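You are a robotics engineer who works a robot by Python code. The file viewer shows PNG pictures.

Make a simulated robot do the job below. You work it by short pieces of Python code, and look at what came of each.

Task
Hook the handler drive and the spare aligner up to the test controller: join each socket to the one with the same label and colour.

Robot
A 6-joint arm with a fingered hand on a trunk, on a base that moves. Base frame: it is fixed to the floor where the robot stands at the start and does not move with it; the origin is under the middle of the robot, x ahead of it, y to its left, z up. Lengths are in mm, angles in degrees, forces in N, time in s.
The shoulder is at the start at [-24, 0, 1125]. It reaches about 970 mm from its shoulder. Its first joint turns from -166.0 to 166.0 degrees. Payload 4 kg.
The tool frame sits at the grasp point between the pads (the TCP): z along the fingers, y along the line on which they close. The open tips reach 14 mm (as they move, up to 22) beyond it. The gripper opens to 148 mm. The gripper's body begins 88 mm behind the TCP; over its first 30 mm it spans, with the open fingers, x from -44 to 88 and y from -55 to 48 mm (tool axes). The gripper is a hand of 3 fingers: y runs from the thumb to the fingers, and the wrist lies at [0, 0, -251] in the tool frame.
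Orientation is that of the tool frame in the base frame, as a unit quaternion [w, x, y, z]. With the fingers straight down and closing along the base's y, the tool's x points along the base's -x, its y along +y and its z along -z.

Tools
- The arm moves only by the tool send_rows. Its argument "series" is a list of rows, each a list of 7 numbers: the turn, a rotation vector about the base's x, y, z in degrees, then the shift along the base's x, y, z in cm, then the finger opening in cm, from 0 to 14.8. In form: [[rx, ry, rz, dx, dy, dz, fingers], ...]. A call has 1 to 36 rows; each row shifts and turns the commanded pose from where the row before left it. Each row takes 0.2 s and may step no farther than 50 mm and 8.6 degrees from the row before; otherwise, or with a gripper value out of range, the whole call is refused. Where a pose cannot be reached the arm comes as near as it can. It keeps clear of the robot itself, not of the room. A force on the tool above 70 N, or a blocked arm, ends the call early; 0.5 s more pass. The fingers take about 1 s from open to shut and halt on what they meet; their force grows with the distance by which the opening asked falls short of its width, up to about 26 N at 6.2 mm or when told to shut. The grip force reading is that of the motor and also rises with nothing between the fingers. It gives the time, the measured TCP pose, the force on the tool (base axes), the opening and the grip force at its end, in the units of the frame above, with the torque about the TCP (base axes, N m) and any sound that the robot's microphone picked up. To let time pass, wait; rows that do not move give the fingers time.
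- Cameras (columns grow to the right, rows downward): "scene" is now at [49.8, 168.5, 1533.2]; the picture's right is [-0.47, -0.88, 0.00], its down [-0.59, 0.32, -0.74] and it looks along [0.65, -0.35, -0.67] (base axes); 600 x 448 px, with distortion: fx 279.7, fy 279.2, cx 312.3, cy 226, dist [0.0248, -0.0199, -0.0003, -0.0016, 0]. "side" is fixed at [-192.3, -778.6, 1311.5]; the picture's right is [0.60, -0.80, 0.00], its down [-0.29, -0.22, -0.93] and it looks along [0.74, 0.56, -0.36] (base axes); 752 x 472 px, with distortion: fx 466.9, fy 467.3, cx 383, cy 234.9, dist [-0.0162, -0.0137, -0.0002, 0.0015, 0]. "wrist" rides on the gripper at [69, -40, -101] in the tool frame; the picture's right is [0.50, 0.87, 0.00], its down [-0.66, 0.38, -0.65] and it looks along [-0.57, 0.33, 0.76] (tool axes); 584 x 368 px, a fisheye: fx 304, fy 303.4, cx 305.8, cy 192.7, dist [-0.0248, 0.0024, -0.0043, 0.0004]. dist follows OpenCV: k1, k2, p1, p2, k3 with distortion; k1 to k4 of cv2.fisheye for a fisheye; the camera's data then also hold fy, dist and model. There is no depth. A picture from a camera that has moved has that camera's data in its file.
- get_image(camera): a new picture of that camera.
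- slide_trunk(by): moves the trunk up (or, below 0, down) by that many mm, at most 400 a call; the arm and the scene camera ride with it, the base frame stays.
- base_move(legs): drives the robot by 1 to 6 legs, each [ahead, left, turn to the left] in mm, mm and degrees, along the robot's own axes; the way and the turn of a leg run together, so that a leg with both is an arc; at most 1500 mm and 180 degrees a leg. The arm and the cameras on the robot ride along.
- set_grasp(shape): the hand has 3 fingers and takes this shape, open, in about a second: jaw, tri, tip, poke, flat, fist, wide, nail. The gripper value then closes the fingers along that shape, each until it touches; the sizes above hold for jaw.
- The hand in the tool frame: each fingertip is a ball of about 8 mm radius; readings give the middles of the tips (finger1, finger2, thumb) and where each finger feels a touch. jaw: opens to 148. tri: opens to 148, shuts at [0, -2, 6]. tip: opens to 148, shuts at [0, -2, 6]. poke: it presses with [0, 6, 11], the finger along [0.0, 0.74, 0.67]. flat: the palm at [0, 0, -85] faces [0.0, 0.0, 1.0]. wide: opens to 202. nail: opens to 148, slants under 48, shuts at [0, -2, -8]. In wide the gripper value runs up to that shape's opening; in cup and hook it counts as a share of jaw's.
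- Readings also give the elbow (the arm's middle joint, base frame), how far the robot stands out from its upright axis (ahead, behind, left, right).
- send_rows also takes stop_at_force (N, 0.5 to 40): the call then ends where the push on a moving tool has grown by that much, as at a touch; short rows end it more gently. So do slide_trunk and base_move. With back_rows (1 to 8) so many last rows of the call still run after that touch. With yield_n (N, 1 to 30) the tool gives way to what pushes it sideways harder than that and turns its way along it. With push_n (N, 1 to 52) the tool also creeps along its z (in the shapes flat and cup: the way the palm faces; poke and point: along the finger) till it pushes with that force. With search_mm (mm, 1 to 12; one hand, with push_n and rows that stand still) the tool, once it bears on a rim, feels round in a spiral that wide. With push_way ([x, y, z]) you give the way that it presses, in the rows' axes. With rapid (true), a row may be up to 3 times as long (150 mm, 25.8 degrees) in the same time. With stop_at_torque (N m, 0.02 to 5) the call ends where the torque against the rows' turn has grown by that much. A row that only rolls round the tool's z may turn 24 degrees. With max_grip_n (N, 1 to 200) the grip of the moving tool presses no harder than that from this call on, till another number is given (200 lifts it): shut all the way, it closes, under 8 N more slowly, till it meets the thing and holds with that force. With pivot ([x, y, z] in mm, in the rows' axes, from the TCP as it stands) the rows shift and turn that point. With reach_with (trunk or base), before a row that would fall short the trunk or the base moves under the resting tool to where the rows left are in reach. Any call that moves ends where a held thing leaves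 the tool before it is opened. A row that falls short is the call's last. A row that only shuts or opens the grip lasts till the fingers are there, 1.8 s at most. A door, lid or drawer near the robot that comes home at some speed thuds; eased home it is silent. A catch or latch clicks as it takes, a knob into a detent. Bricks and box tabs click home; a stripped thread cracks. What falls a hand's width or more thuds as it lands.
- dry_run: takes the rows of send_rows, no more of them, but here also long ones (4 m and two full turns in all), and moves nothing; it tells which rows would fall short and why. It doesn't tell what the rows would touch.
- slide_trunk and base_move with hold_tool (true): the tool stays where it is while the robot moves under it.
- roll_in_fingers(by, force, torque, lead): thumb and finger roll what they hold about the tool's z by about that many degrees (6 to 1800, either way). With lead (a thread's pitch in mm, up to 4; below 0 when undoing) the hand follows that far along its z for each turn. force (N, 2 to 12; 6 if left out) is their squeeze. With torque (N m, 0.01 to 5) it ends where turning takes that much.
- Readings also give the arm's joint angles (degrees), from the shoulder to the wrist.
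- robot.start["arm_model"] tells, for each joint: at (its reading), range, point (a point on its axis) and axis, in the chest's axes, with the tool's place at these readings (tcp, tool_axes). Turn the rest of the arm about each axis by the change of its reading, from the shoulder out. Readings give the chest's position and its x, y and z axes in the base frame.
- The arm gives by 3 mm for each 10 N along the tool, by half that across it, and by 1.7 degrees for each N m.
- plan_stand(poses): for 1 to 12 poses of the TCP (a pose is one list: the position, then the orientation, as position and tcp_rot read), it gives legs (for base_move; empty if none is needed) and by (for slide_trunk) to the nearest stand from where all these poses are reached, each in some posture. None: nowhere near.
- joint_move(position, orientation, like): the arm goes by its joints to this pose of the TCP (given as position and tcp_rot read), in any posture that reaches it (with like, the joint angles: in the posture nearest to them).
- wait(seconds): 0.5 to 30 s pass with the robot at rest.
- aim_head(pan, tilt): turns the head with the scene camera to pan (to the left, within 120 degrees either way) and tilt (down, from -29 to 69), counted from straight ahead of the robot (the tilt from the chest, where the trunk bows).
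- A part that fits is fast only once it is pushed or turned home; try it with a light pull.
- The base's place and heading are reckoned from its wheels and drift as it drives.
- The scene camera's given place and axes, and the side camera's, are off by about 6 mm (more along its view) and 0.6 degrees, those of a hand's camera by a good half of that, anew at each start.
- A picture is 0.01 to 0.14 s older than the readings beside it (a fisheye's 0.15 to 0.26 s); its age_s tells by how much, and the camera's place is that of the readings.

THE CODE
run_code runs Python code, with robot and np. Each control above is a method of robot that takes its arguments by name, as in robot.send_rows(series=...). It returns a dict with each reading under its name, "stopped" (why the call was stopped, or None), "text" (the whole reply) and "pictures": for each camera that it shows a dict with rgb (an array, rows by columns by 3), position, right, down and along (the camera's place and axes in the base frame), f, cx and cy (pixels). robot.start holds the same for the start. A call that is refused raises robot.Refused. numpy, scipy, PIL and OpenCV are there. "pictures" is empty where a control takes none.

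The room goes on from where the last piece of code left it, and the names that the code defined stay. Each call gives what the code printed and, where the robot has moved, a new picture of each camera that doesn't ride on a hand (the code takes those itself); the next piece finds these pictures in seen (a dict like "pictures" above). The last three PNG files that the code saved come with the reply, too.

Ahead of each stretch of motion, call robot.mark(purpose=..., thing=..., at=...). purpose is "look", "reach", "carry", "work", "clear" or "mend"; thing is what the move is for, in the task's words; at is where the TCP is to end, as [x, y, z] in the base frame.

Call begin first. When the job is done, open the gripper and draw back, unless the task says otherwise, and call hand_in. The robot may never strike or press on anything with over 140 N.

Request:
begin()

```text
The code runs in /workdir/runs/start0.
time: 0.0
position: [345.2, 8.0, 1261.8]
tcp_rot: [-0.001, 0.0, 1.0, 0.0]
contact_force: [-0.5, 0.0, -0.7]
torque: [0.01, 0.0, -0.01]
finger_gap: 148.1
grasp_force: 0.0
shape: jaw
fingertips: [[71.5, 40.5, 6.0], [-70.9, 40.5, 5.8], [0.4, -82.2, 6.3]]
joint angles: [-1.6, -10.0, 0.0, 96.7, -0.2, 85.6, -88.4]
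elbow: [-0.9, 0.9, 1501.6]
trunk travel left (down, up): [-275.0, 42.0]
robot x, y, heading: [1.2, 2.5, 0.0]
stands out: [428.0, 278.0, 361.0, 260.0]
chest position: [-54.9, -0.2, 1129.0]
chest axes: [[0.9912, 0.0, -0.1322], [0.0, 1.0, 0.0], [0.1322, 0.0, 0.9912]]
head pan, tilt: [-28.2, 42.1]
at 0 s; pictures: scene, side
```

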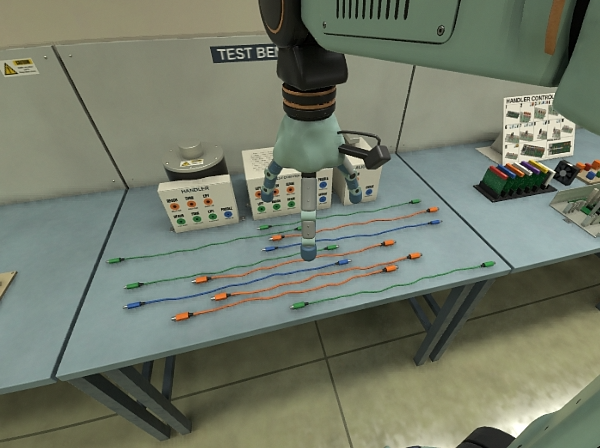

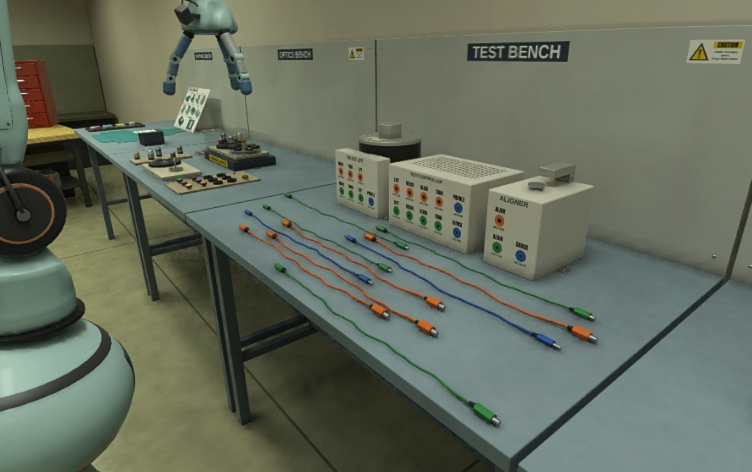

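```python
import numpy as np, cv2, json
from PIL import Image
s=robot.start
print(s.keys())
print(s['text'])
print(s['arm_model'])
for k,p in s['pictures'].items():
    print(k,{a:b for a,b in p.items() if a!='rgb'})
def save(name,rgb,box=None,z=1):
    im=Image.fromarray(np.asarray(rgb).astype(np.uint8))
    if box: im=im.crop(box)
    im=im.resize((int(im.width*z),int(im.height*z)),Image.LANCZOS)
    im.save(name)
w=robot.get_image(camera='wrist')
print(w['text'])
save('a.png',s['pictures']['scene']['rgb'],(90,120,510,340),3.5)
save('b.png',s['pictures']['side']['rgb'],(320,130,620,290),5)
save('c.png',w['pictures']['wrist']['rgb'],None,2)
```

```text
dict_keys(['stopped', 'text', 'time', 'position', 'tcp_rot', 'contact_force', 'torque', 'finger_gap', 'grasp_force', 'shape', 'fingertips', 'joint angles', 'elbow', 'trunk travel left (down, up)', 'robot x, y, heading', 'stands out', 'chest position', 'chest axes', 'head pan, tilt', 'pictures', 'arm_model'])
time: 0.0
position: [345.2, 8.0, 1261.8]
tcp_rot: [-0.001, 0.0, 1.0, 0.0]
contact_force: [-0.5, 0.0, -0.7]
torque: [0.01, 0.0, -0.01]
finger_gap: 148.1
grasp_force: 0.0
shape: jaw
fingertips: [[71.5, 40.5, 6.0], [-70.9, 40.5, 5.8], [0.4, -82.2, 6.3]]
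joint angles: [-1.6, -10.0, 0.0, 96.7, -0.2, 85.6, -88.4]
elbow: [-0.9, 0.9, 1501.6]
trunk travel left (down, up): [-275.0, 42.0]
robot x, y, heading: [1.2, 2.5, 0.0]
stands out: [428.0, 278.0, 361.0, 260.0]
chest position: [-54.9, -0.2, 1129.0]
chest axes: [[0.9912, 0.0, -0.1322], [0.0, 1.0, 0.0], [0.1322, 0.0, 0.9912]]
head pan, tilt: [-28.2, 42.1]
{'at': [-1.63, -9.99, 0.0, 96.73, -0.22, 85.64, -88.36], 'range': [[-164.0, 164.0], [-84.0, 118.0], [0.0, 0.0], [2.0, 147.0], [-164.0, 164.0], [-115.0, 115.0], [-172.0, 172.0]], 'point': [[30.0, 0.0, -167.5], [30.0, 0.0, 0.0], [10.5, -0.6, 110.6], [2.5, -0.8, 375.3], [110.7, 2.3, 419.6], [345.3, 9.0, 432.9], [354.5, 9.0, 363.6]], 'axis': [[0.0, 0.0, -1.0], [-0.0285, 0.9996, 0.0], [0.0, 0.0, 0.0], [-0.0285, 0.9996, 0.0], [0.998, 0.0285, 0.0569], [-0.0283, 0.9996, -0.0038], [0.1326, 0.0, -0.9912]], 'slides': [False, False, False, False, False, False, False], 'tcp': [378.5, 9.0, 184.5], 'tool_axes': [[-0.9912, 0.0001, -0.1326], [0.0001, 1.0, 0.0], [0.1326, 0.0, -0.9912]]}
scene {'position': array([  49.8,  168.5, 1533.2]), 'right': array([-0.4724, -0.8814,  0.    ]), 'down': array([-0.591 ,  0.3168, -0.7418]), 'along': array([ 0.6538, -0.3505, -0.6706]), 'f': 279.7, 'cx': 312.3, 'cy': 226.0, 'fy': 279.2, 'dist': array([ 0.0248, -0.0199, -0.0003, -0.0016,  0.    ]), 'model': 'radial', 'age_s': 0.042}
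wrist {'position': array([ 275.8,  -31.7, 1362.2]), 'right': array([-5.000e-01,  8.661e-01,  3.000e-04]), 'down': array([0.6544, 0.3775, 0.6552]), 'along': array([ 0.5674,  0.3278, -0.7555]), 'f': 304.0, 'cx': 305.8, 'cy': 192.7, 'fy': 303.4, 'dist': array([-0.0248,  0.0024, -0.0043,  0.0004]), 'model': 'fisheye', 'age_s': 0.179}
side {'position': array([-192.3, -778.6, 1311.5]), 'right': array([ 0.605 , -0.7962,  0.    ]), 'down': array([-0.2869, -0.218 , -0.9328]), 'along': array([ 0.7428,  0.5644, -0.3603]), 'f': 466.9, 'cx': 383.0, 'cy': 234.9, 'fy': 467.3, 'dist': array([-0.0162, -0.0137, -0.0002,  0.0015,  0.    ]), 'model': 'radial', 'age_s': 0.052}
taken
at 0 s; pictures: a.png, b.png, c.png
```

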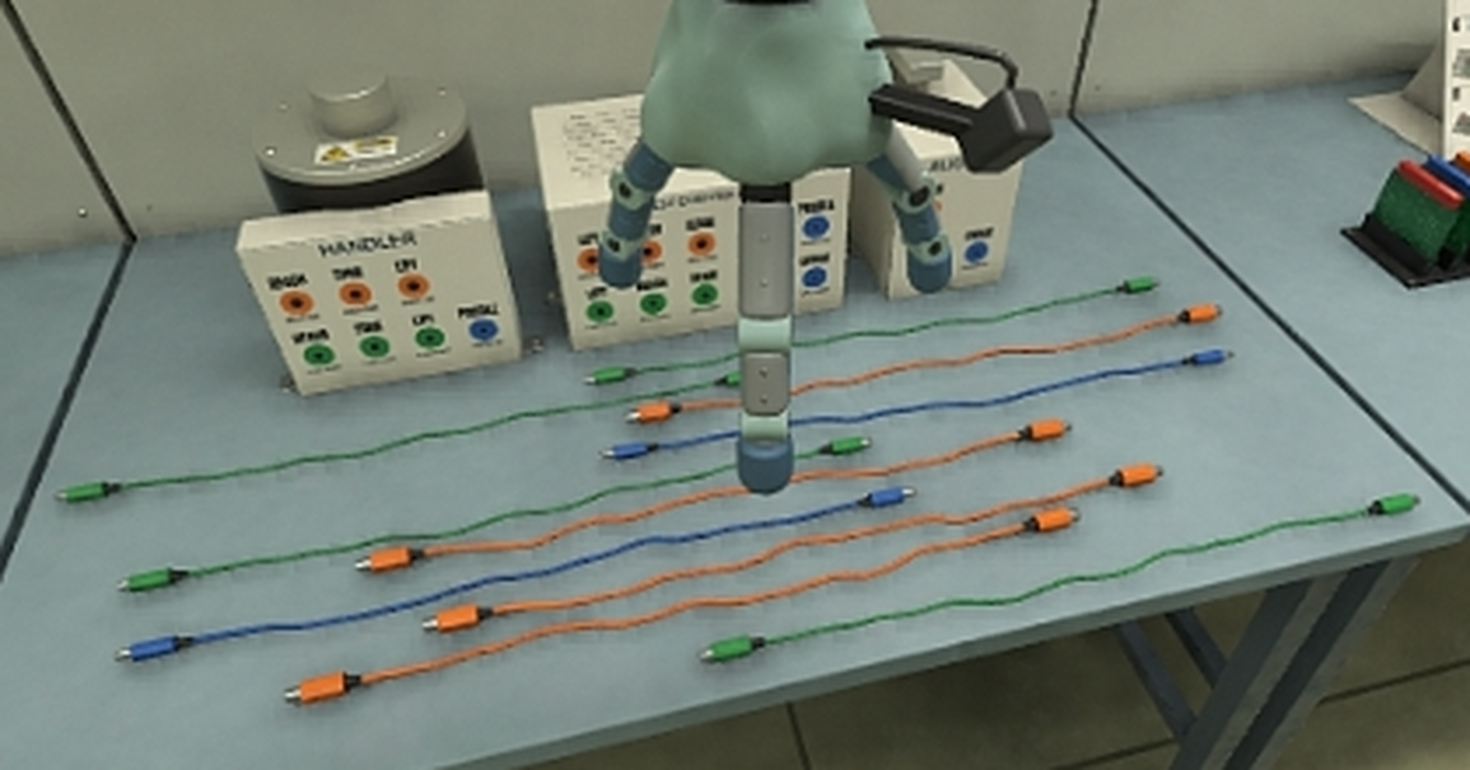

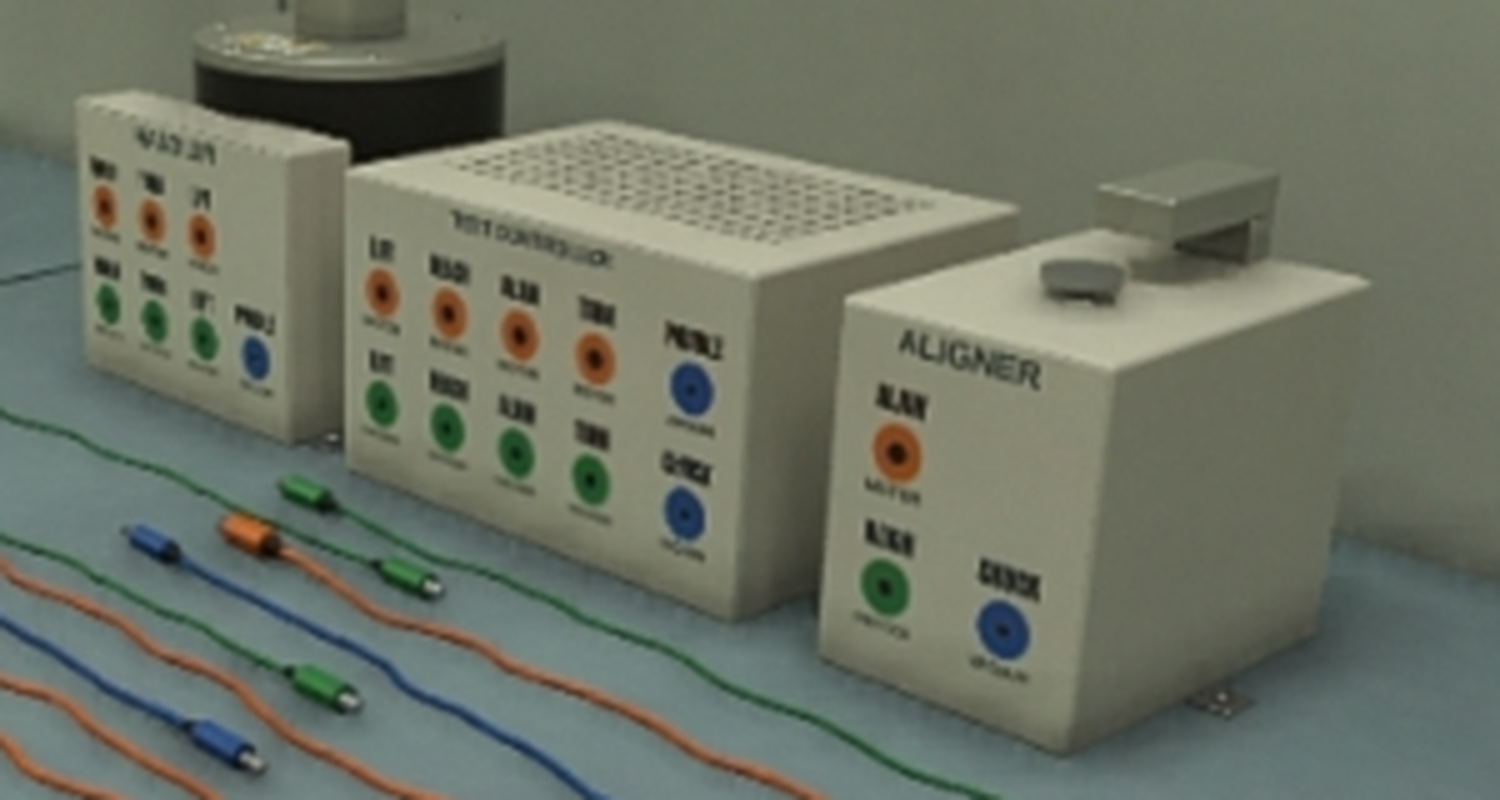

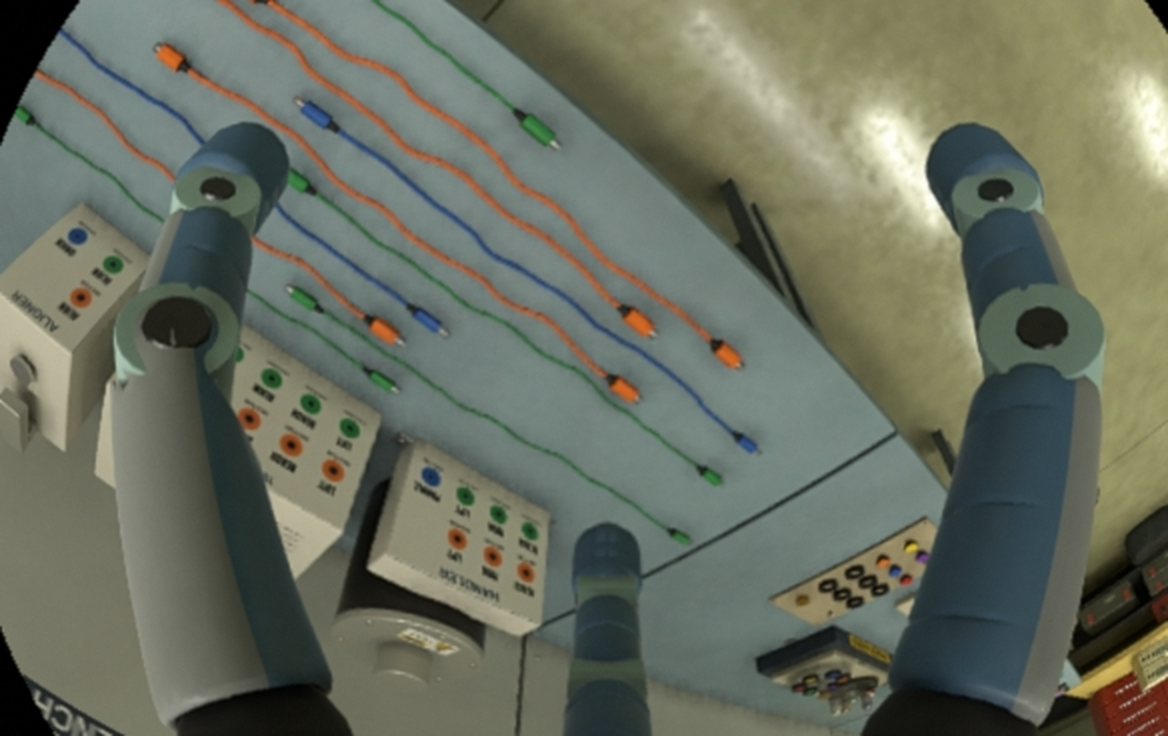

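```python
from scipy.spatial.transform import Rotation as Rot
from scipy.optimize import least_squares
import pickle
def camR(c): 
    M=np.array([c['right'],c['down'],c['along']],float)
    u,_,vt=np.linalg.svd(M); return u@vt
def K(c): return np.array([[c['f'],0,c['cx']],[0,c['fy'],c['cy']],[0,0,1.]])
def proj(c,P):
    P=np.atleast_2d(np.array(P,float)); Q=(P-c['position'])@camR(c).T
    if c['model']=='fisheye':
        r=np.hypot(Q[:,0],Q[:,1])+1e-12; th=np.arctan2(r,Q[:,2]); k=c['dist']
        td=th*(1+k[0]*th**2+k[1]*th**4+k[2]*th**6+k[3]*th**8)
        uv=np.c_[c['f']*td*Q[:,0]/r+c['cx'],c['fy']*td*Q[:,1]/r+c['cy']]
    else:
        uv=cv2.projectPoints(Q.reshape(-1,1,3),np.zeros(3),np.zeros(3),K(c),np.array(c['dist']))[0].reshape(-1,2)
    return uv
def ray(c,uv):
    uv=np.atleast_2d(np.array(uv,float))
    if c['model']=='fisheye':
        x=(uv[:,0]-c['cx'])/c['f']; y=(uv[:,1]-c['cy'])/c['fy']; td=np.hypot(x,y)+1e-12; th=td.copy(); k=c['dist']
        for _ in range(20): th=td/(1+k[0]*th**2+k[1]*th**4+k[2]*th**6+k[3]*th**8)
        d=np.c_[np.sin(th)*x/td,np.sin(th)*y/td,np.cos(th)]
    else:
        n=cv2.undistortPoints(uv.reshape(-1,1,2),K(c),np.array(c['dist'])).reshape(-1,2)
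        d=np.c_[n,np.ones(len(n))]; d/=np.linalg.norm(d,axis=1)[:,None]
    return d@camR(c)
def onz(c,uv,z):
    d=ray(c,uv); t=(z-c['position'][2])/d[:,2]; return c['position']+d*t[:,None]
def tri(obs):
    A=np.zeros((3,3));b=np.zeros(3)
    for c,uv in obs:
        d=ray(c,uv)[0]; M=np.eye(3)-np.outer(d,d); A+=M;b+=M@c['position']
    P=np.linalg.solve(A,b)
    return P,[np.round(proj(c,P)[0]-uv,1) for c,uv in obs]
np.set_printoptions(precision=1,suppress=True,linewidth=150)
S0=s['pictures']['scene']; D0=s['pictures']['side']; W0=w['pictures']['wrist']
fa=lambda x,y:(90+(x+.5)/3.5-.5,120+(y+.5)/3.5-.5)
fb=lambda x,y:(320+(x+.5)/5-.5,130+(y+.5)/5-.5)
fc=lambda x,y:((x+.5)/2-.5,(y+.5)/2-.5)
ob={'H_oR':[(296,302),(104,206),(526,572)],'H_oT':[(355,293),(151,220),(492,556)],'H_oL':[(413,286),(201,237),(457,539)],
'H_gR':[(318,354),(108,303),(530,531)],'H_gT':[(374,346),(153,320),(498,514)],'H_gL':[(429,338),(203,339),(465,496)],'H_bP':[(483,329),(255,358),(430,477)],
'C_oL':[(592,259),(382,293),(333,470)],'C_oR':[(648,251),(449,314),(291,445)],'C_oA':[(702,243),(520,336),(249,419)],'C_bP':[(815,227),(691,389),None],
'C_gL':[(600,311),(381,403),(349,428)],'C_gR':[(652,303),(447,427),(310,404)],'C_gA':[(705,294),(516,453),(271,378)],'C_bC':[(814,277),(684,514),None],
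'A_o':[None,(897,453),(81,297)],'A_g':[None,(885,587),(113,264)],'A_bC':[(976,251),(1002,630),(77,236)]}
for k,v in ob.items():
    o=[(c,f(*p)) for c,f,p in zip((S0,D0,W0),(fa,fb,fc),v) if p]
    print(k,*tri(o))
print('plugs')
for k,v in {'g1L':[(608,376),(305,492),(381,380)],'o1L':[(653,411),(247,534),(384,330)],'b1L':[(627,451),(152,541),(428,321)],'g2R':[None,(405,577),(304,299)],'g3R':[(848,445),(322,685),None],'b2R':[(887,497),(222,744),(316,113)]}.items():
    o=[(c,f(*p)) for c,f,p in zip((S0,D0,W0),(fa,fb,fc),v) if p]
    print(k,*tri(o))
save('a.png',D0['rgb'],(220,180,620,440),4)
```

```text
H_oR [899.1 215.4 963.7] [array([2.7, 0.3]), array([1.7, 0. ]), array([4.3, 1.9])]
H_oT [886.  164.3 964.8] [array([2.8, 0.3]), array([ 1.7, -0. ]), array([4.5, 2. ])]
H_oL [873.8 114.  964.4] [array([2.6, 0.1]), array([ 1.6, -0.2]), array([4.5, 1.7])]
H_gR [899.3 215.2 899.3] [array([2.6, 0.2]), array([1.6, 0.1]), array([4.1, 1.9])]
H_gT [885.3 164.2 900.1] [array([2.7, 0.1]), array([1.7, 0. ]), array([4.4, 2. ])]
H_gL [873.4 113.7 899.5] [array([2.6, 0.1]), array([ 1.6, -0. ]), array([4.4, 2. ])]
H_bP [860.9  62.7 900.3] [array([2.6, 0.1]), array([ 1.6, -0.2]), array([4.4, 2. ])]
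C_oL [830.9 -50.8 966.5] [array([2.6, 0.3]), array([ 1.3, -0.4]), array([4.2, 2.4])]
C_oR [ 817.4 -104.3  967. ] [array([2.5, 0.3]), array([ 1.1, -0.4]), array([3.9, 2.3])]
C_oA [ 804.2 -157.4  967.5] [array([2.5, 0.3]), array([ 1. , -0.5]), array([3.8, 2.3])]
C_bP [ 783.6 -266.7  964.4] [array([-0. ,  0.3]), array([ 0.2, -0.3])]
C_gL [830.4 -51.1 902.2] [array([2.6, 0.1]), array([ 1.2, -0.2]), array([4.2, 2.4])]
C_gR [ 818.1 -103.9  902.1] [array([2.7, 0. ]), array([ 1.1, -0.2]), array([4.2, 2.4])]
C_gA [ 803.5 -157.7  903.1] [array([2.6, 0.3]), array([ 1. , -0.4]), array([3.8, 2.6])]
C_bC [ 783.6 -267.3  899.7] [array([-0. ,  0.3]), array([ 0.3, -0.4])]
A_o [ 734.6 -395.6  972.7] [array([ 0.3, -0.5]), array([ 0.4, -0.4])]
A_g [ 734.3 -396.1  909.1] [array([ 0.3, -0.5]), array([ 0.4, -0.4])]
A_bC [ 728.9 -453.4  905.8] [array([2.6, 0.3]), array([ 0.4, -0.8]), array([2.6, 2.7])]
plugs
g1L [779.8 -35.6 859.6] [array([ 2.7, -0.1]), array([ 1.2, -0. ]), array([4.3, 2.5])]
o1L [706.3 -53.6 862.5] [array([2.6, 0.4]), array([ 1.3, -0.4]), array([3.9, 2.6])]
b1L [675.  -13.3 857.4] [array([ 2.6, -0.1]), array([1.1, 0.1]), array([4.1, 2.6])]
g2R [ 701.9 -157.4  866.3] [array([ 0.8, -0.8]), array([ 1. , -0.9])]
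g3R [ 584.5 -192.1  858.5] [array([0. , 0.3]), array([ 0.3, -0.4])]
b2R [ 508.5 -196.2  859.8] [array([2.5, 0.2]), array([ 0.7, -0.4]), array([3. , 2.8])]
at 0 s; pictures: a.png
```

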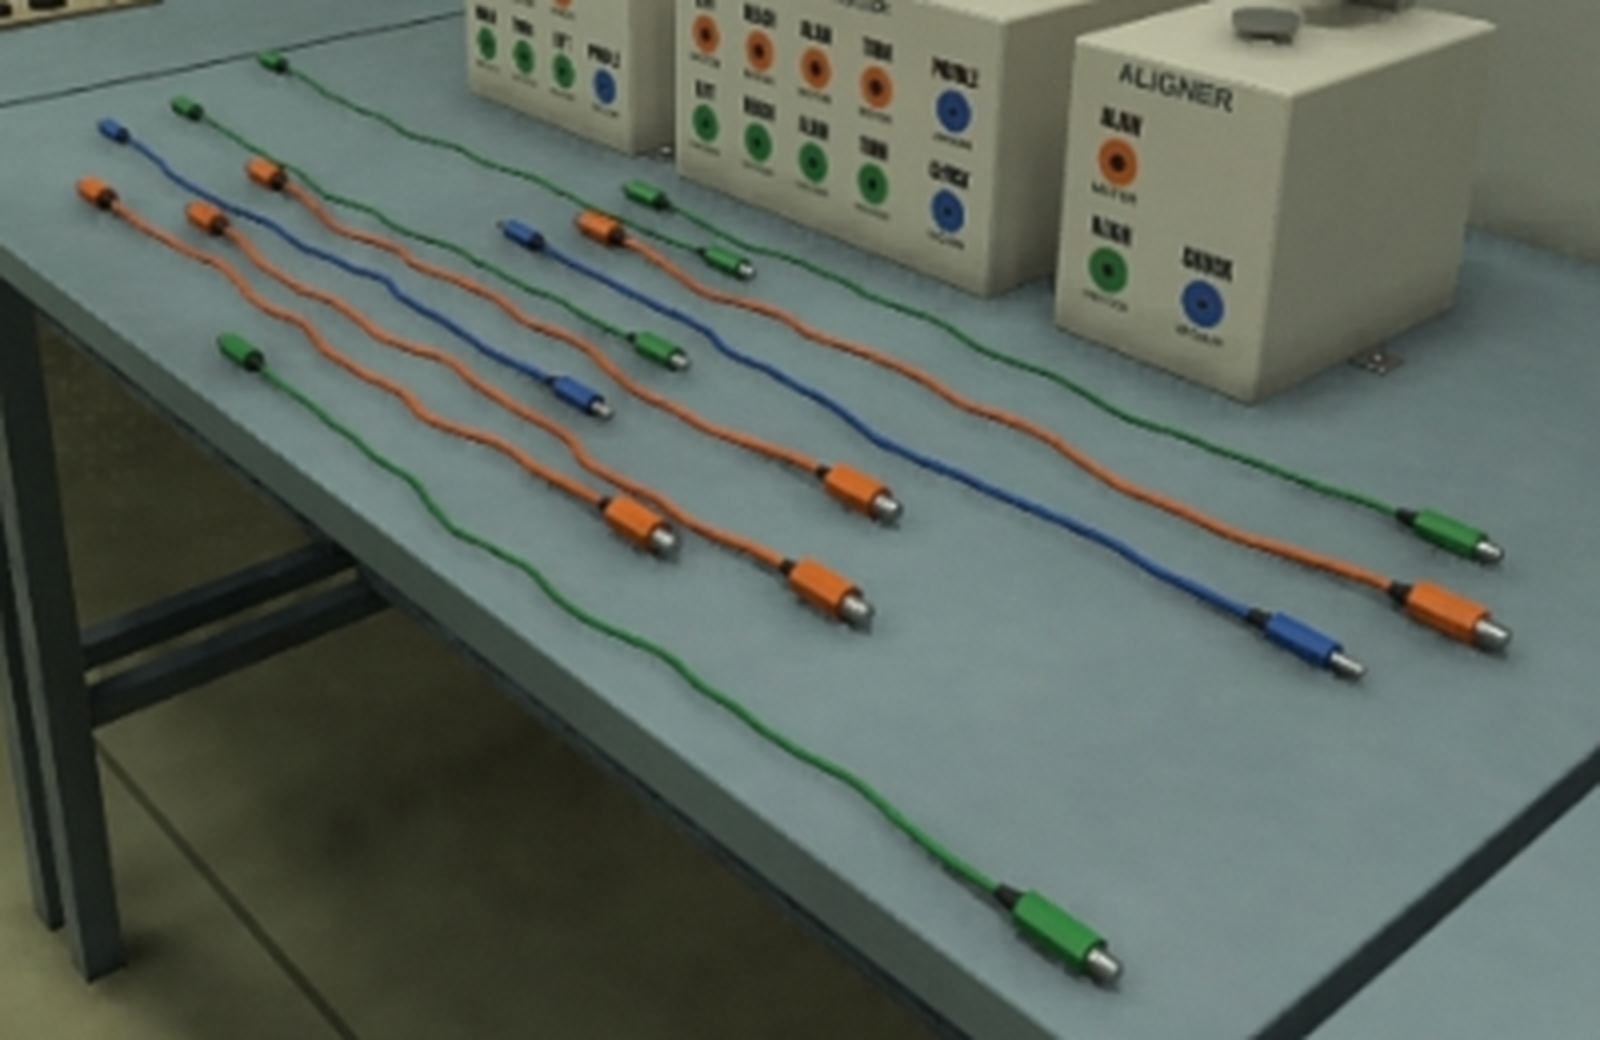

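```python
fd=lambda x,y:(220+(x+.5)/4-.5,180+(y+.5)/4-.5)
pl={'G1L':[(608,376),(644,193),(381,380)],'G1R':[(1138,285),(1447,534),None],
'G2L':[(85,492),(270,61),(680,536)],'G2R':[None,(724,261),(304,299)],
'O1L':[(653,411),(599,227),(384,330)],'O1R':[(1200,314),(1445,611),None],
'B1L':[(627,451),(520,234),(428,321)],'B1R':[(1210,357),(1300,641),None],
'G3L':[(148,580),(184,107),(710,475)],'G3R':[(848,445),(656,349),None],
'O2L':[(388,559),(264,174),(623,388)],'O2R':[(1046,430),(854,489),(171,58)],
'B2L':[(150,648),(112,129),(746,442)],'B2R':[(887,497),(576,394),(316,113)],
'O3L':[(455,617),(205,216),(638,321)],'O3R':[(1137,474),(821,587),None],
'O4L':[(322,687),(94,192),(728,354)],'O4R':[(1051,519),(633,521),None],
'G4L':[(729,650),(238,350),(538,129)],'G4R':[(1395,504),(1056,931),None]}
OB=[];names=[]
for k,v in ob.items():
    names.append(k)
    for i,(f,p) in enumerate(zip((fa,fb,fc),v)):
        if p: OB.append((i,k,np.array(f(*p))))
for k,v in pl.items():
    names.append(k)
    for i,(f,p) in enumerate(zip((fa,fd,fc),v)):
        if p: OB.append((i,k,np.array(f(*p))))
def adj(c,d):
    R=Rot.from_rotvec(np.radians(d[3:6])).as_matrix(); o=dict(c); o['position']=c['position']+d[:3]
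    for a in('right','down','along'): o[a]=R@c[a]
    return o
cams=[S0,D0,W0]
P0=np.array([tri([(cams[i],uv) for i,n,uv in OB if n==k])[0] for k in names])
def res(x):
    cs=[adj(c,x[6*i:6*i+6]) for i,c in enumerate(cams)]; P=x[19:].reshape(-1,3); r=[]
    for i,n,uv in OB: r+=list((proj(cs[i],P[names.index(n)])[0]-uv)/0.3)
    for i,(a,b) in enumerate([(4,.4),(4,.4),(2.5,.25)]): r+=list(x[6*i:6*i+3]/a)+list(x[6*i+3:6*i+6]/b)
    for k in pl: r.append((P[names.index(k),2]-x[18]-(1.5 if k[0]=='O' else 0))/0.7)
    return np.array(r)
sol=least_squares(res,np.r_[np.zeros(18),858,P0.ravel()])
x=sol.x; print(np.round(x[:18].reshape(3,6),2).tolist(),x[18],np.sqrt(np.mean(sol.fun**2)))
PT=dict(zip(names,x[19:].reshape(-1,3)))
for k,v in PT.items(): print(k,v)
cs0=[adj(c,x[6*i:6*i+6]) for i,c in enumerate(cams)]
for k in ['G1','G2','O1','B1','G3','O2','B2','O3','O4','G4']: 
    d=PT[k+'L']-PT[k+'R'];print(k,np.linalg.norm(d),np.degrees(np.arctan2(d[1],d[0])))
def ortho(c,z,xr=(250,950),yr=(-750,550),sc=1.2):
    xs=np.arange(xr[1],xr[0],-1/sc); ys=np.arange(yr[1],yr[0],-1/sc)
    Y,X=np.meshgrid(ys,xs); uv=proj(c,np.c_[X.ravel(),Y.ravel(),np.full(X.size,z)]).astype(np.float32)
    return cv2.remap(c['rgb'],uv[:,0].reshape(X.shape),uv[:,1].reshape(X.shape),cv2.INTER_CUBIC)
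save('a.png',ortho(cs0[0],x[18]-4)); save('b.png',ortho(cs0[1],x[18]-4))
```

```text
[[-1.42, -5.56, -6.5, -0.08, -0.24, -0.42], [-2.25, -0.92, 1.22, 0.27, 0.15, -0.39], [1.43, 2.53, 2.06, 0.35, 0.01, 0.3]] 861.328307011706 0.5133218196234602
H_oR [895.4 209.7 968.1]
H_oT [883.1 159.3 968.5]
H_oL [871.9 109.7 967.5]
H_gR [895.6 209.8 904. ]
H_gT [882.5 159.5 904.1]
H_gL [871.5 109.6 902.9]
H_bP [859.7  59.1 903. ]
C_oL [831.2 -53.8 967.4]
C_oR [ 818.5 -107.   967.2]
C_oA [ 805.8 -160.2  967.2]
C_bP [ 776.9 -275.8  966.9]
C_gL [830.5 -54.  903.4]
C_gR [ 818.7 -106.8  902.7]
C_gA [ 804.5 -160.5  902.9]
C_bC [ 776.5 -276.   902.6]
A_o [ 746.6 -395.3  967. ]
A_g [ 746.3 -395.3  902.5]
A_bC [ 730.8 -457.1  903. ]
G1L [779.4 -38.5 861.4]
G1R [ 635.5 -618.5  861. ]
G2L [854.9 425.5 861.5]
G2R [ 712.8 -153.   861.1]
O1L [706.9 -56.  863.1]
O1R [ 563.3 -637.   863.1]
B1L [673.1 -15.7 860.7]
B1R [ 506.9 -593.3  861.4]
G3L [723.4 381.9 861.3]
G3R [ 579.  -199.   861.7]
O2L [650.1 206.4 862.7]
O2R [ 505.7 -374.5  862.8]
B2L [652.6 384.2 861. ]
B2R [ 508.  -197.1  861.1]
O3L [565.9 172.8 863.1]
O3R [ 420.4 -408.9  863.2]
O4L [553.  276.2 863. ]
O4R [ 417.1 -306.4  863. ]
G4L [437.2  -5.  861. ]
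G4R [ 287.2 -585.6  861.2]
G1 597.5758529396431 76.0707764874485
G2 595.6995588089667 76.19636030199166
O1 598.4382167563571 76.12076616251761
B1 601.0007831791834 73.95002795702317
G3 598.595202383848 76.03397062259519
O2 598.5955834192041 76.04535960924116
B2 598.9878013860294 76.02772792897632
O3 599.6322356029777 75.9629859676634
O4 598.1985751147799 76.87137844252462
G4 599.6793270727412 75.52197080046395
at 0 s; pictures: a.png, b.png
```

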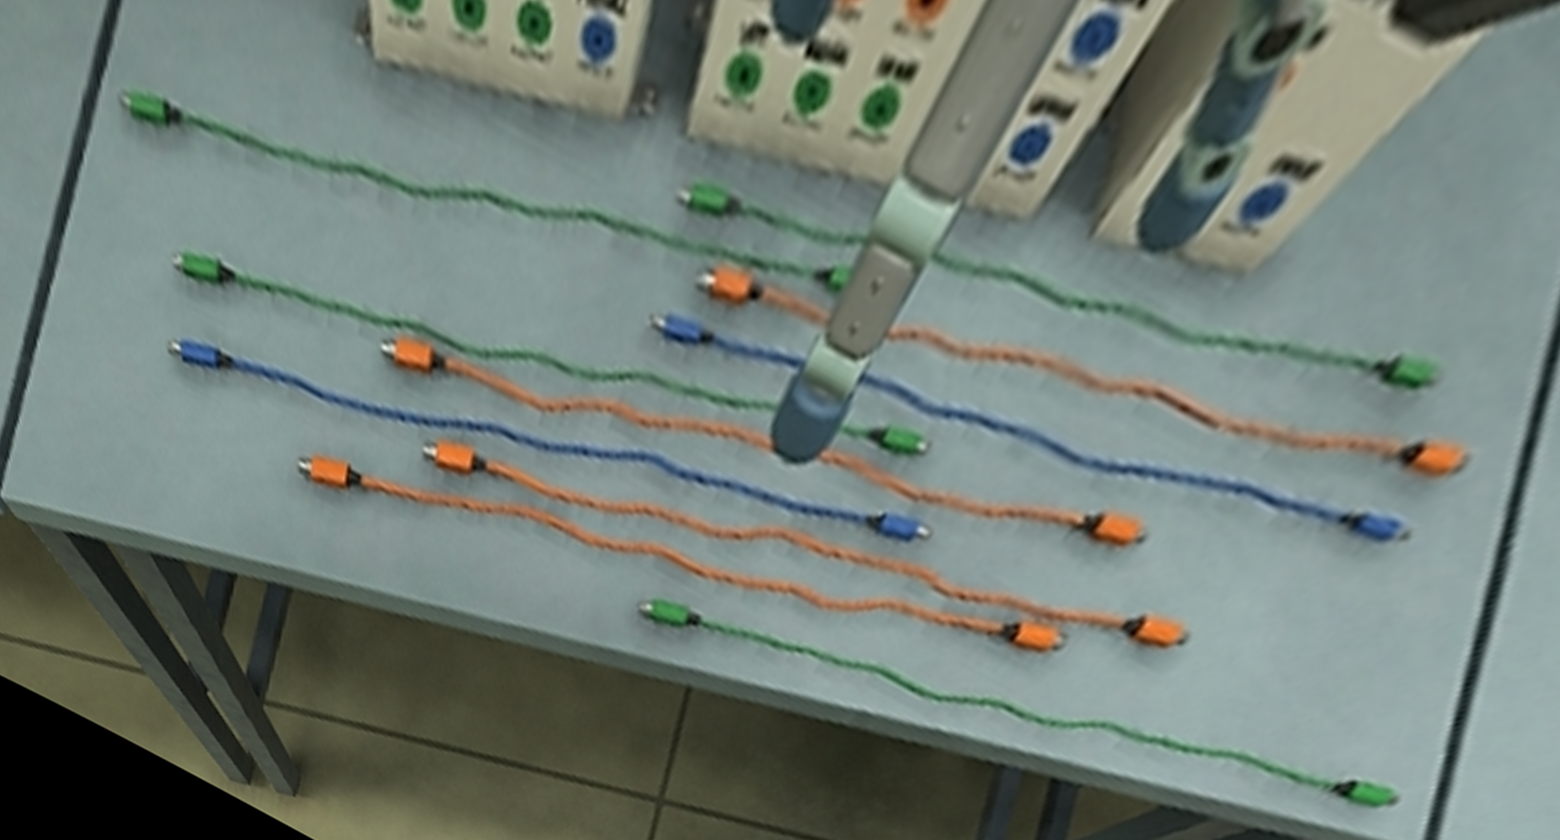

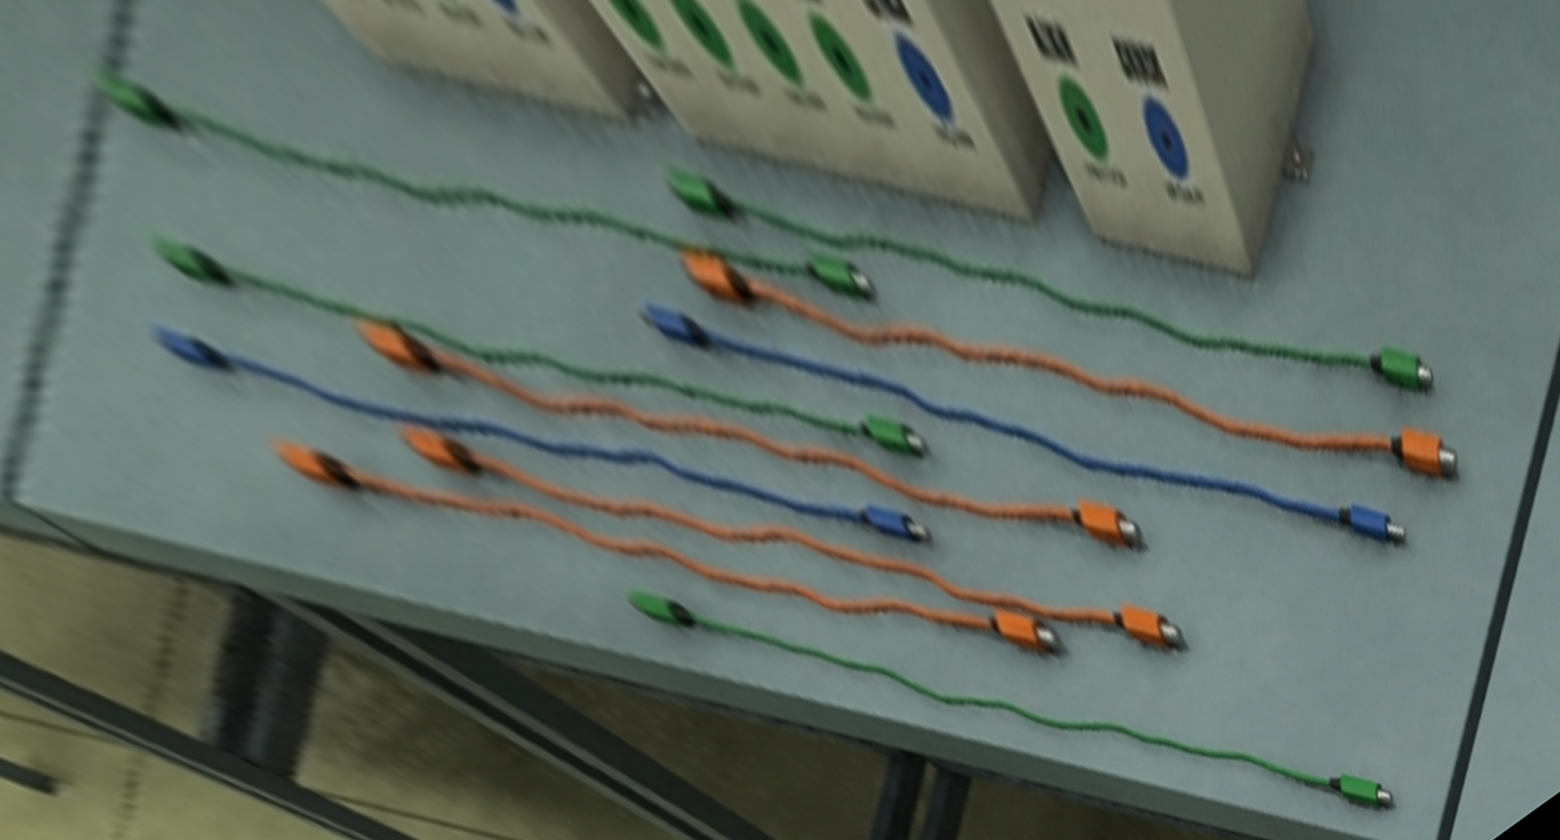

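```python
AM=s['arm_model']; JI=[0,1,3,4,5,6]
Jat=np.array(AM['at'])[JI]; Jp=np.array(AM['point'])[JI]; Ja=np.array(AM['axis'])[JI]; Ja/=np.linalg.norm(Ja,axis=1)[:,None]; Jr=np.array(AM['range'])[JI]
def orth(M):
    u,_,vt=np.linalg.svd(M); return u@vt
T0R=orth(np.array(AM['tool_axes']).T); T0p=np.array(AM['tcp'])
def fk(q,ch):
    R=np.eye(3);t=np.zeros(3);pts=[];ax=[]
    for i in range(6):
        pts.append(R@Jp[i]+t); ax.append(R@Ja[i])
        Ri=Rot.from_rotvec(Ja[i]*np.radians(q[i]-Jat[i])).as_matrix()
        t=R@(Jp[i]-Ri@Jp[i])+t; R=R@Ri
    cp,cR=ch
    return cp+cR@(R@T0p+t), cR@R@T0R, np.array(pts)@cR.T+cp, np.array(ax)@cR.T
def chest(r): return np.array(r['chest position']), orth(np.array(r['chest axes']).T)
def ik(p,R,ch,q0,n=40):
    q=np.array(q0,float)
    for _ in range(n):
        P,Rm,pts,ax=fk(q,ch); e=np.r_[p-P,200*Rot.from_matrix(R@Rm.T).as_rotvec()]
        if np.linalg.norm(e)<0.05: break
        J=np.vstack([np.cross(ax,P-pts).T,200*ax.T])
        dq=np.degrees(J.T@np.linalg.solve(J@J.T+25*np.eye(6),e)); m=np.abs(dq).max()
        q+=dq*min(1,15/m); q[2]=max(q[2],2)
    return q,np.linalg.norm(e)
def quat(R):
    x,y,z,w_=Rot.from_matrix(R).as_quat(); return [w_,x,y,z]
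def q2R(q): return Rot.from_quat([q[1],q[2],q[3],q[0]]).as_matrix()
print(fk(Jat,chest(s))[:3])
BA=-13.88
def bench(u,v,z): 
    a=np.radians(BA); return np.array([u*np.cos(a)-v*np.sin(a),u*np.sin(a)+v*np.cos(a),z])
def tob(P):
    a=np.radians(BA); P=np.array(P); return np.stack([P[...,0]*np.cos(a)+P[...,1]*np.sin(a),-P[...,0]*np.sin(a)+P[...,1]*np.cos(a),P[...,2]],-1)
Z=np.array([0,0,1.])
def handR(az,th,top=30):
    # az: heading of the plug's pin in bench axes; th: lean of the hand; top: azimuth in the tool frame of the finger that lies on top
    a=np.radians(az+BA); d=np.array([np.cos(a),np.sin(a),0]); t_=np.radians(th)
    z=d*np.sin(t_)-Z*np.cos(t_); t=d*np.cos(t_)+Z*np.sin(t_)
    return np.c_[t,np.cross(z,t),z]@Rot.from_euler('z',-top,degrees=True).as_matrix()
for k,v in PT.items(): print(k,tob(v),end='; ')
poses=[(bench(790,418,903),handR(0,55)),(bench(790,418,967),handR(0,55)),(bench(790,-268,903),handR(0,55)),(bench(728,618,862),handR(90,50)),(bench(765,-448,862),handR(-90,50)),(bench(420,-500,862),handR(-90,50)),(bench(425,100,862),handR(90,50)),(bench(478,-197,862),handR(-90,50)),(bench(766,150,862),handR(90,50))]
print()
r=robot.plan_stand(poses=[list(p)+quat(R) for p,R in poses]); print(r['text'])
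r=robot.plan_stand(poses=[list(p)+quat(R) for p,R in poses[:3]+poses[4:]]); print(r['text'])
for p,R in poses:
    q,e=ik(p,R,chest(s),[0,40,70,0,60,60]); print(tob(p),q,round(e,1))
save('a.png',D0['rgb'],(0,0,376,472),2.5)
```

```text
(array([ 344.7,    8.8, 1261.8]), array([[-1.,  0.,  0.],
       [ 0.,  1., -0.],
       [-0., -0., -1.]]), array([[ -47.3,   -0.2,  959. ],
       [ -25.2,   -0.2, 1125. ],
       [  -2.8,   -1. , 1500.7],
       [ 110.3,    2.1, 1530.3],
       [ 344.6,    8.8, 1512.5],
       [ 344.6,    8.8, 1442.5]]))
H_oR [818.9 418.4 968.1]; H_oT [819.1 366.5 968.5]; H_oL [820.1 315.7 967.5]; H_gR [819.1 418.5 904. ]; H_gT [818.5 366.5 904.1]; H_gL [819.7 315.5 902.9]; H_bP [820.5 263.6 903. ]; C_oL [819.9 147.2 967.4]; C_oR [820.3  92.4 967.2]; C_oA [820.7  37.8 967.2]; C_bP [820.3 -81.3 966.9]; C_gL [819.2 146.8 903.4]; C_gR [820.4  92.7 902.7]; C_gA [819.5  37.2 902.9]; C_bC [820.1 -81.7 902.6]; A_o [ 819.6 -204.6  967. ]; A_g [ 819.3 -204.7  902.5]; A_bC [ 819.1 -268.4  903. ]; G1L [765.8 149.6 861.4]; G1R [ 765.3 -448.   861. ]; G2L [727.9 618.2 861.5]; G2R [728.7  22.5 861.1]; O1L [699.7 115.2 863.1]; O1R [ 699.7 -483.3  863.1]; B1L [657.2 146.2 860.7]; B1R [ 634.5 -454.4  861.4]; G3L [610.7 544.3 861.3]; G3R [609.8 -54.3 861.7]; O2L [581.6 356.4 862.7]; O2R [ 580.8 -242.2  862.8]; B2L [541.4 529.5 861. ]; B2R [540.4 -69.5 861.1]; O3L [507.9 303.5 863.1]; O3R [ 506.2 -296.1  863.2]; O4L [470.6 400.7 863. ]; O4R [ 478.4 -197.4  863. ]; G4L [425.6 100.  861. ]; G4R [ 419.3 -499.6  861.2]; 
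legs: [[300.0, 75.0, 0.0]]
by: -100.0
legs: [[225.0, 0.0, 0.0]]
by: 0.0
[790. 418. 903.] [-20.8  79.2  20.5 -52.1  34.4 125.3] 24.8
[790. 418. 967.] [-21.   75.9  17.  -47.   39.4 118.4] 20.8
[ 790. -268.  903.] [ 36.9  63.   57.7  92.3  21.2 -42.1] 0.0
[728. 618. 862.] [-15.7  88.4   2.   35.9  56.1  -4.5] 142.1
[ 765. -448.  862.] [ 31.1  85.9   9.8 -41.9  62.9 143.1] 100.4
[ 420. -500.  862.] [ 47.2  50.8  94.1 -91.2  35.2 199.8] 0.0
[425. 100. 862.] [ 24.2  42.8 111.5  67.8  58.3 -98.8] 0.0
[ 478. -197.  862.] [ 13.5  45.6 102.  -68.9  53.1 208. ] 0.0
[766. 150. 862.] [ 16.3  81.9  17.   50.4  79.3 -43.1] 68.2
at 0 s; pictures: scene, side, a.png
```

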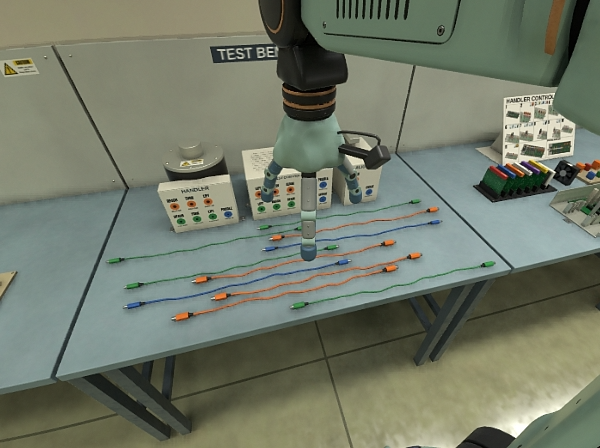

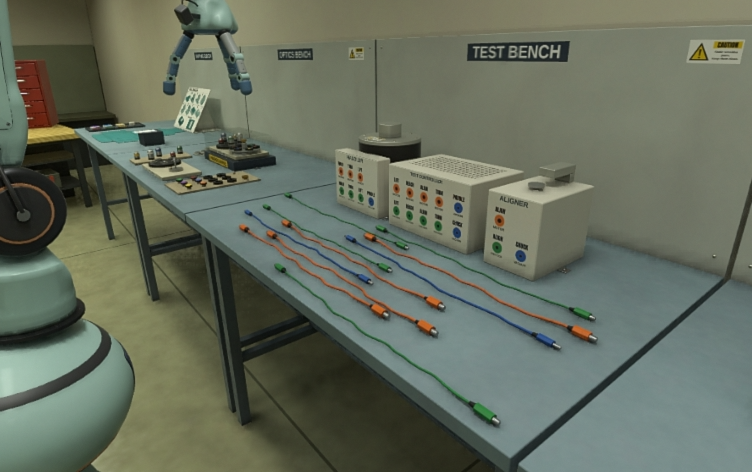

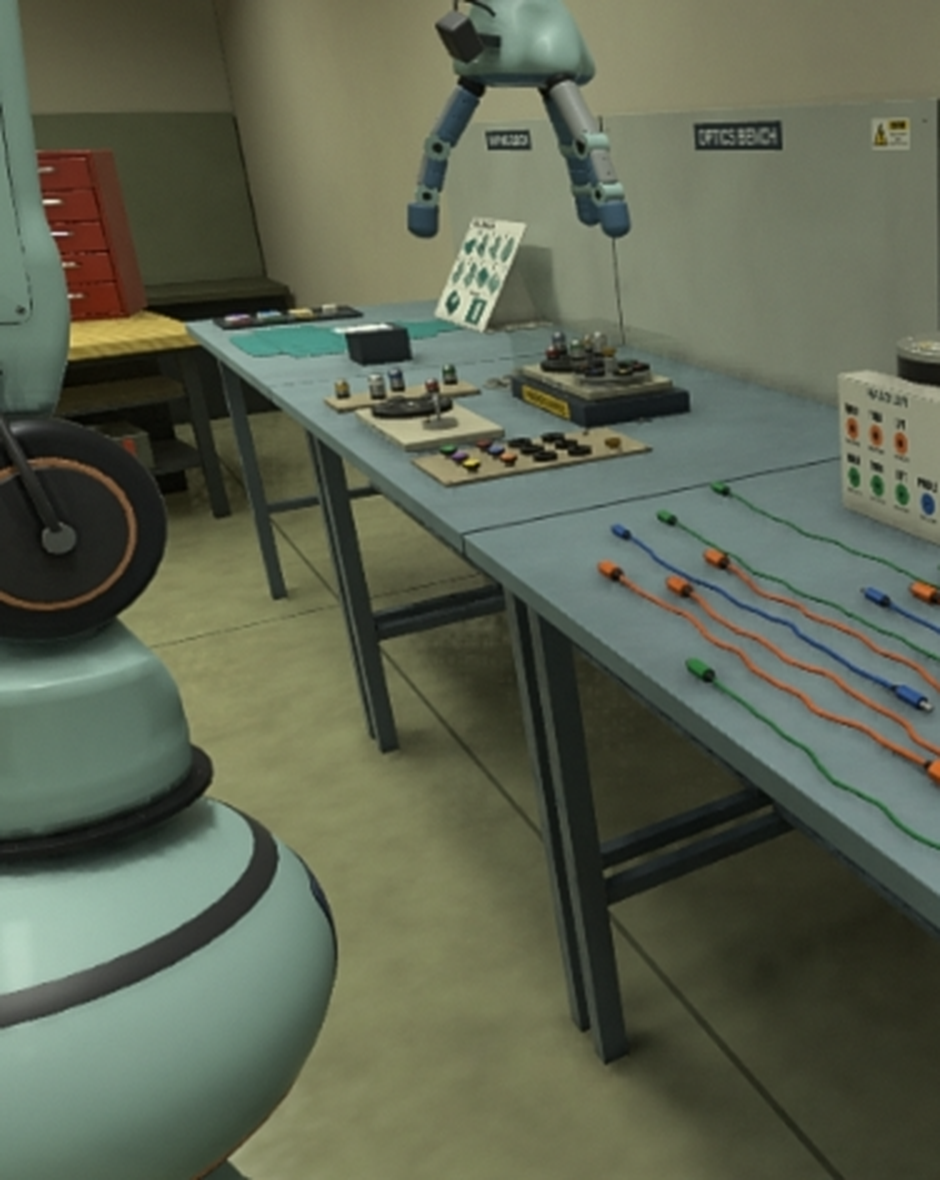

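```python
def chest_at(u,v):
    cp,cR=chest(s); Rz=Rot.from_euler('z',BA,degrees=True).as_matrix()
    return bench(u,v,0)+Rz@(cp-np.array([1.2,2.5,0])),Rz@cR
print('edge',tob(onz(cs0[1],[(205,233),(510,465)],853)))
ch=chest_at(215,60)
def ikneg(p,R,ch):
    best=None
    for j4 in(-100,0,100):
        q,e=ik(p,R,ch,[0,40,90,j4,-45,0],80)
        if q[4]>0: q[3]+=180;q[4]*=-1;q[5]+=180
        q[3]=(q[3]+180)%360-180;q[5]=(q[5]+180)%360-180
        if best is None or e<best[1]-.1: best=(q,e)
    return best
for top in(-90,):
    for k,v in PT.items():
        if k[1]=='_': p=v-bench(35,0,0);R=handR(0,55,top)
        else: p=v;R=handR(90 if k[-1]=='L' else -90,50,top)
        q,e=ikneg(p,R,ch); print(top,k,q,round(e,1))
```

```text
edge [[ 380.   453.3  853. ]
 [ 381.2 -572.1  853. ]]
-90 H_oR [-42.9  39.4  97.7  75.  -38.8 132.1] 0.0
-90 H_oT [-38.5  35.5 105.3  65.9 -37.3 139.5] 0.0
-90 H_oL [-33.6  32.5 111.5  56.3 -36.2 146.6] 0.0
-90 H_gR [-42.3  46.8  96.4  67.4 -40.3 141.4] 0.0
-90 H_gT [-38.   43.4 104.1  57.9 -40.2 149.2] 0.0
-90 H_gL [-33.   40.9 110.2  48.4 -40.3 156. ] 0.0
-90 H_bP [-27.4  38.7 115.4  38.7 -40.7 162.1] 0.0
-90 C_oL [-13.   25.8 124.9  20.7 -34.4 168.8] 0.0
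-90 C_oR [ -5.1  25.  126.4   8.1 -34.2 175.6] 0.0
-90 C_oA [   2.9   24.9  126.5   -4.5  -34.1 -177.6] 0.0
-90 C_bP [  19.6   27.2  122.2  -31.5  -34.7 -162.5] 0.0
-90 C_gL [-12.7  35.3 123.6  16.9 -42.2 173.3] 0.0
-90 C_gR [ -5.1  34.9 125.    6.7 -42.6 177.4] 0.0
-90 C_gA [   2.9   34.7  125.3   -3.8  -42.7 -178.5] 0.0
-90 C_bC [  19.2   36.5  120.8  -26.1  -41.6 -169. ] 0.0
-90 A_o [  33.9   32.8  111.1  -56.9  -36.3 -146.2] 0.0
-90 A_g [  33.4   41.1  109.8  -49.   -40.3 -155.6] 0.0
-90 A_bC [  39.4   44.6  101.6  -60.8  -40.1 -146.8] 0.0
-90 G1L [   9.7   53.4   81.7 -122.   -65.2 -139. ] 0.0
-90 G1R [ 28.2  63.9  59.  115.  -44.5 109.5] 0.0
-90 G2L [ -33.9   63.8   60.2 -113.   -39.7 -107.9] 0.0
-90 G2R [-16.   51.1  87.9 124.1 -66.7 145.1] 0.0
-90 O1L [  14.5   47.6   96.2 -121.3  -63.2 -149. ] 0.0
-90 O1R [ 33.9  58.4  72.2 105.2 -37.6 118. ] 0.0
-90 B1L [  12.2   44.   106.8 -116.3  -58.8 -155.3] 0.0
-90 B1R [ 35.1  50.8  91.3  88.8 -35.3 137.2] 0.0
-90 G3L [ -34.3   47.8   99.2  -82.8  -36.1 -145.4] 0.0
-90 G3R [-10.5  40.5 117.2 110.9 -55.4 162.6] 0.0
-90 O2L [ -14.9   39.4  121.4  -85.8  -46.1 -164.6] 0.0
-90 O2R [ 15.   39.3 121.5  85.6 -46.1 164.7] 0.0
-90 B2L [ -37.7   43.4  112.9  -67.2  -37.  -161.1] 0.0
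-90 B2R [-10.2  37.4 130.4 103.6 -52.3 174.4] 0.0
-90 O3L [ -9.4  36.1 136.4 -80.6 -48.8 179.7] 0.0
-90 O3R [ 26.2  37.7 130.7  66.8 -45.  176. ] 0.0
-90 O4L [-27.4  36.8 137.  -60.9 -47.2 177.1] 0.0
-90 O4R [  11.8   35.8  141.    74.4  -49.5 -174. ] 0.0
-90 G4L [  31.    37.1  143.6 -114.1  -50.1  169.2] 0.0
-90 G4R [ 56.4  44.1 116.6  39.  -34.1 174.2] 0.0
at 0 s; pictures: none, as the robot has not moved
```

```python
tgt=bench(212,60,0)[:2]-np.array([1.2,2.5]); h=np.radians(-BA/2)
leg=np.array([[np.cos(h),-np.sin(h)],[np.sin(h),np.cos(h)]])@tgt/np.sinc(h/np.pi)
print(leg)
robot.mark(purpose='reach',thing='green lead for ALIGN',at=list(PT['G1R']))
r=robot.base_move(legs=[[float(leg[0]),float(leg[1]),BA]]); print(r['text'])
r=robot.aim_head(pan=-22,tilt=55); print(r['text'])
def pic(n): return robot.get_image(camera=n)['pictures'][n]
S1=pic('scene');W1=pic('wrist');D1=pic('side')
save('a.png',S1['rgb'],None,2.5); save('b.png',W1['rgb'],None,2.5)
```

```text
[217.3  31.4]
time: 2.0
position: [555.2, -72.1, 1261.9]
tcp_rot: [0.0, 0.125, 0.992, 0.0]
contact_force: [-0.4, 0.5, 0.2]
torque: [-0.02, 0.03, 0.01]
finger_gap: 148.1
grasp_force: 0.2
shape: jaw
fingertips: [[71.5, 40.5, 6.0], [-70.9, 40.5, 5.8], [0.4, -82.2, 6.3]]
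joint angles: [-1.6, -10.0, 0.0, 96.7, -0.2, 85.6, -88.4]
elbow: [215.9, 4.0, 1500.2]
trunk travel left (down, up): [-275.0, 42.0]
robot x, y, heading: [217.9, 7.0, -14.2]
stands out: [429.0, 277.0, 361.0, 260.0]
chest position: [165.1, 17.2, 1129.5]
chest axes: [[0.9606, -0.2441, -0.1328], [0.2462, 0.9692, -0.0001], [0.1287, -0.0326, 0.9911]]
head pan, tilt: [-28.2, 42.1]
time: 3.2
position: [554.8, -72.1, 1262.0]
tcp_rot: [0.0, 0.125, 0.992, 0.0]
contact_force: [0.7, -0.2, 0.2]
torque: [0.02, 0.02, 0.0]
finger_gap: 148.1
grasp_force: 0.0
shape: jaw
fingertips: [[71.5, 40.5, 6.0], [-70.9, 40.5, 5.8], [0.4, -82.2, 6.3]]
joint angles: [-1.6, -10.0, 0.0, 96.7, -0.2, 85.6, -88.4]
elbow: [216.8, 5.2, 1499.9]
trunk travel left (down, up): [-275.0, 42.0]
robot x, y, heading: [218.3, 7.0, -14.2]
stands out: [428.0, 278.0, 353.0, 260.0]
chest position: [164.8, 17.2, 1129.4]
chest axes: [[0.9607, -0.2442, -0.1322], [0.2464, 0.9692, 0.0], [0.1281, -0.0326, 0.9912]]
head pan, tilt: [-22.1, 55.1]
at 3 s; pictures: scene, side, a.png, b.png
```

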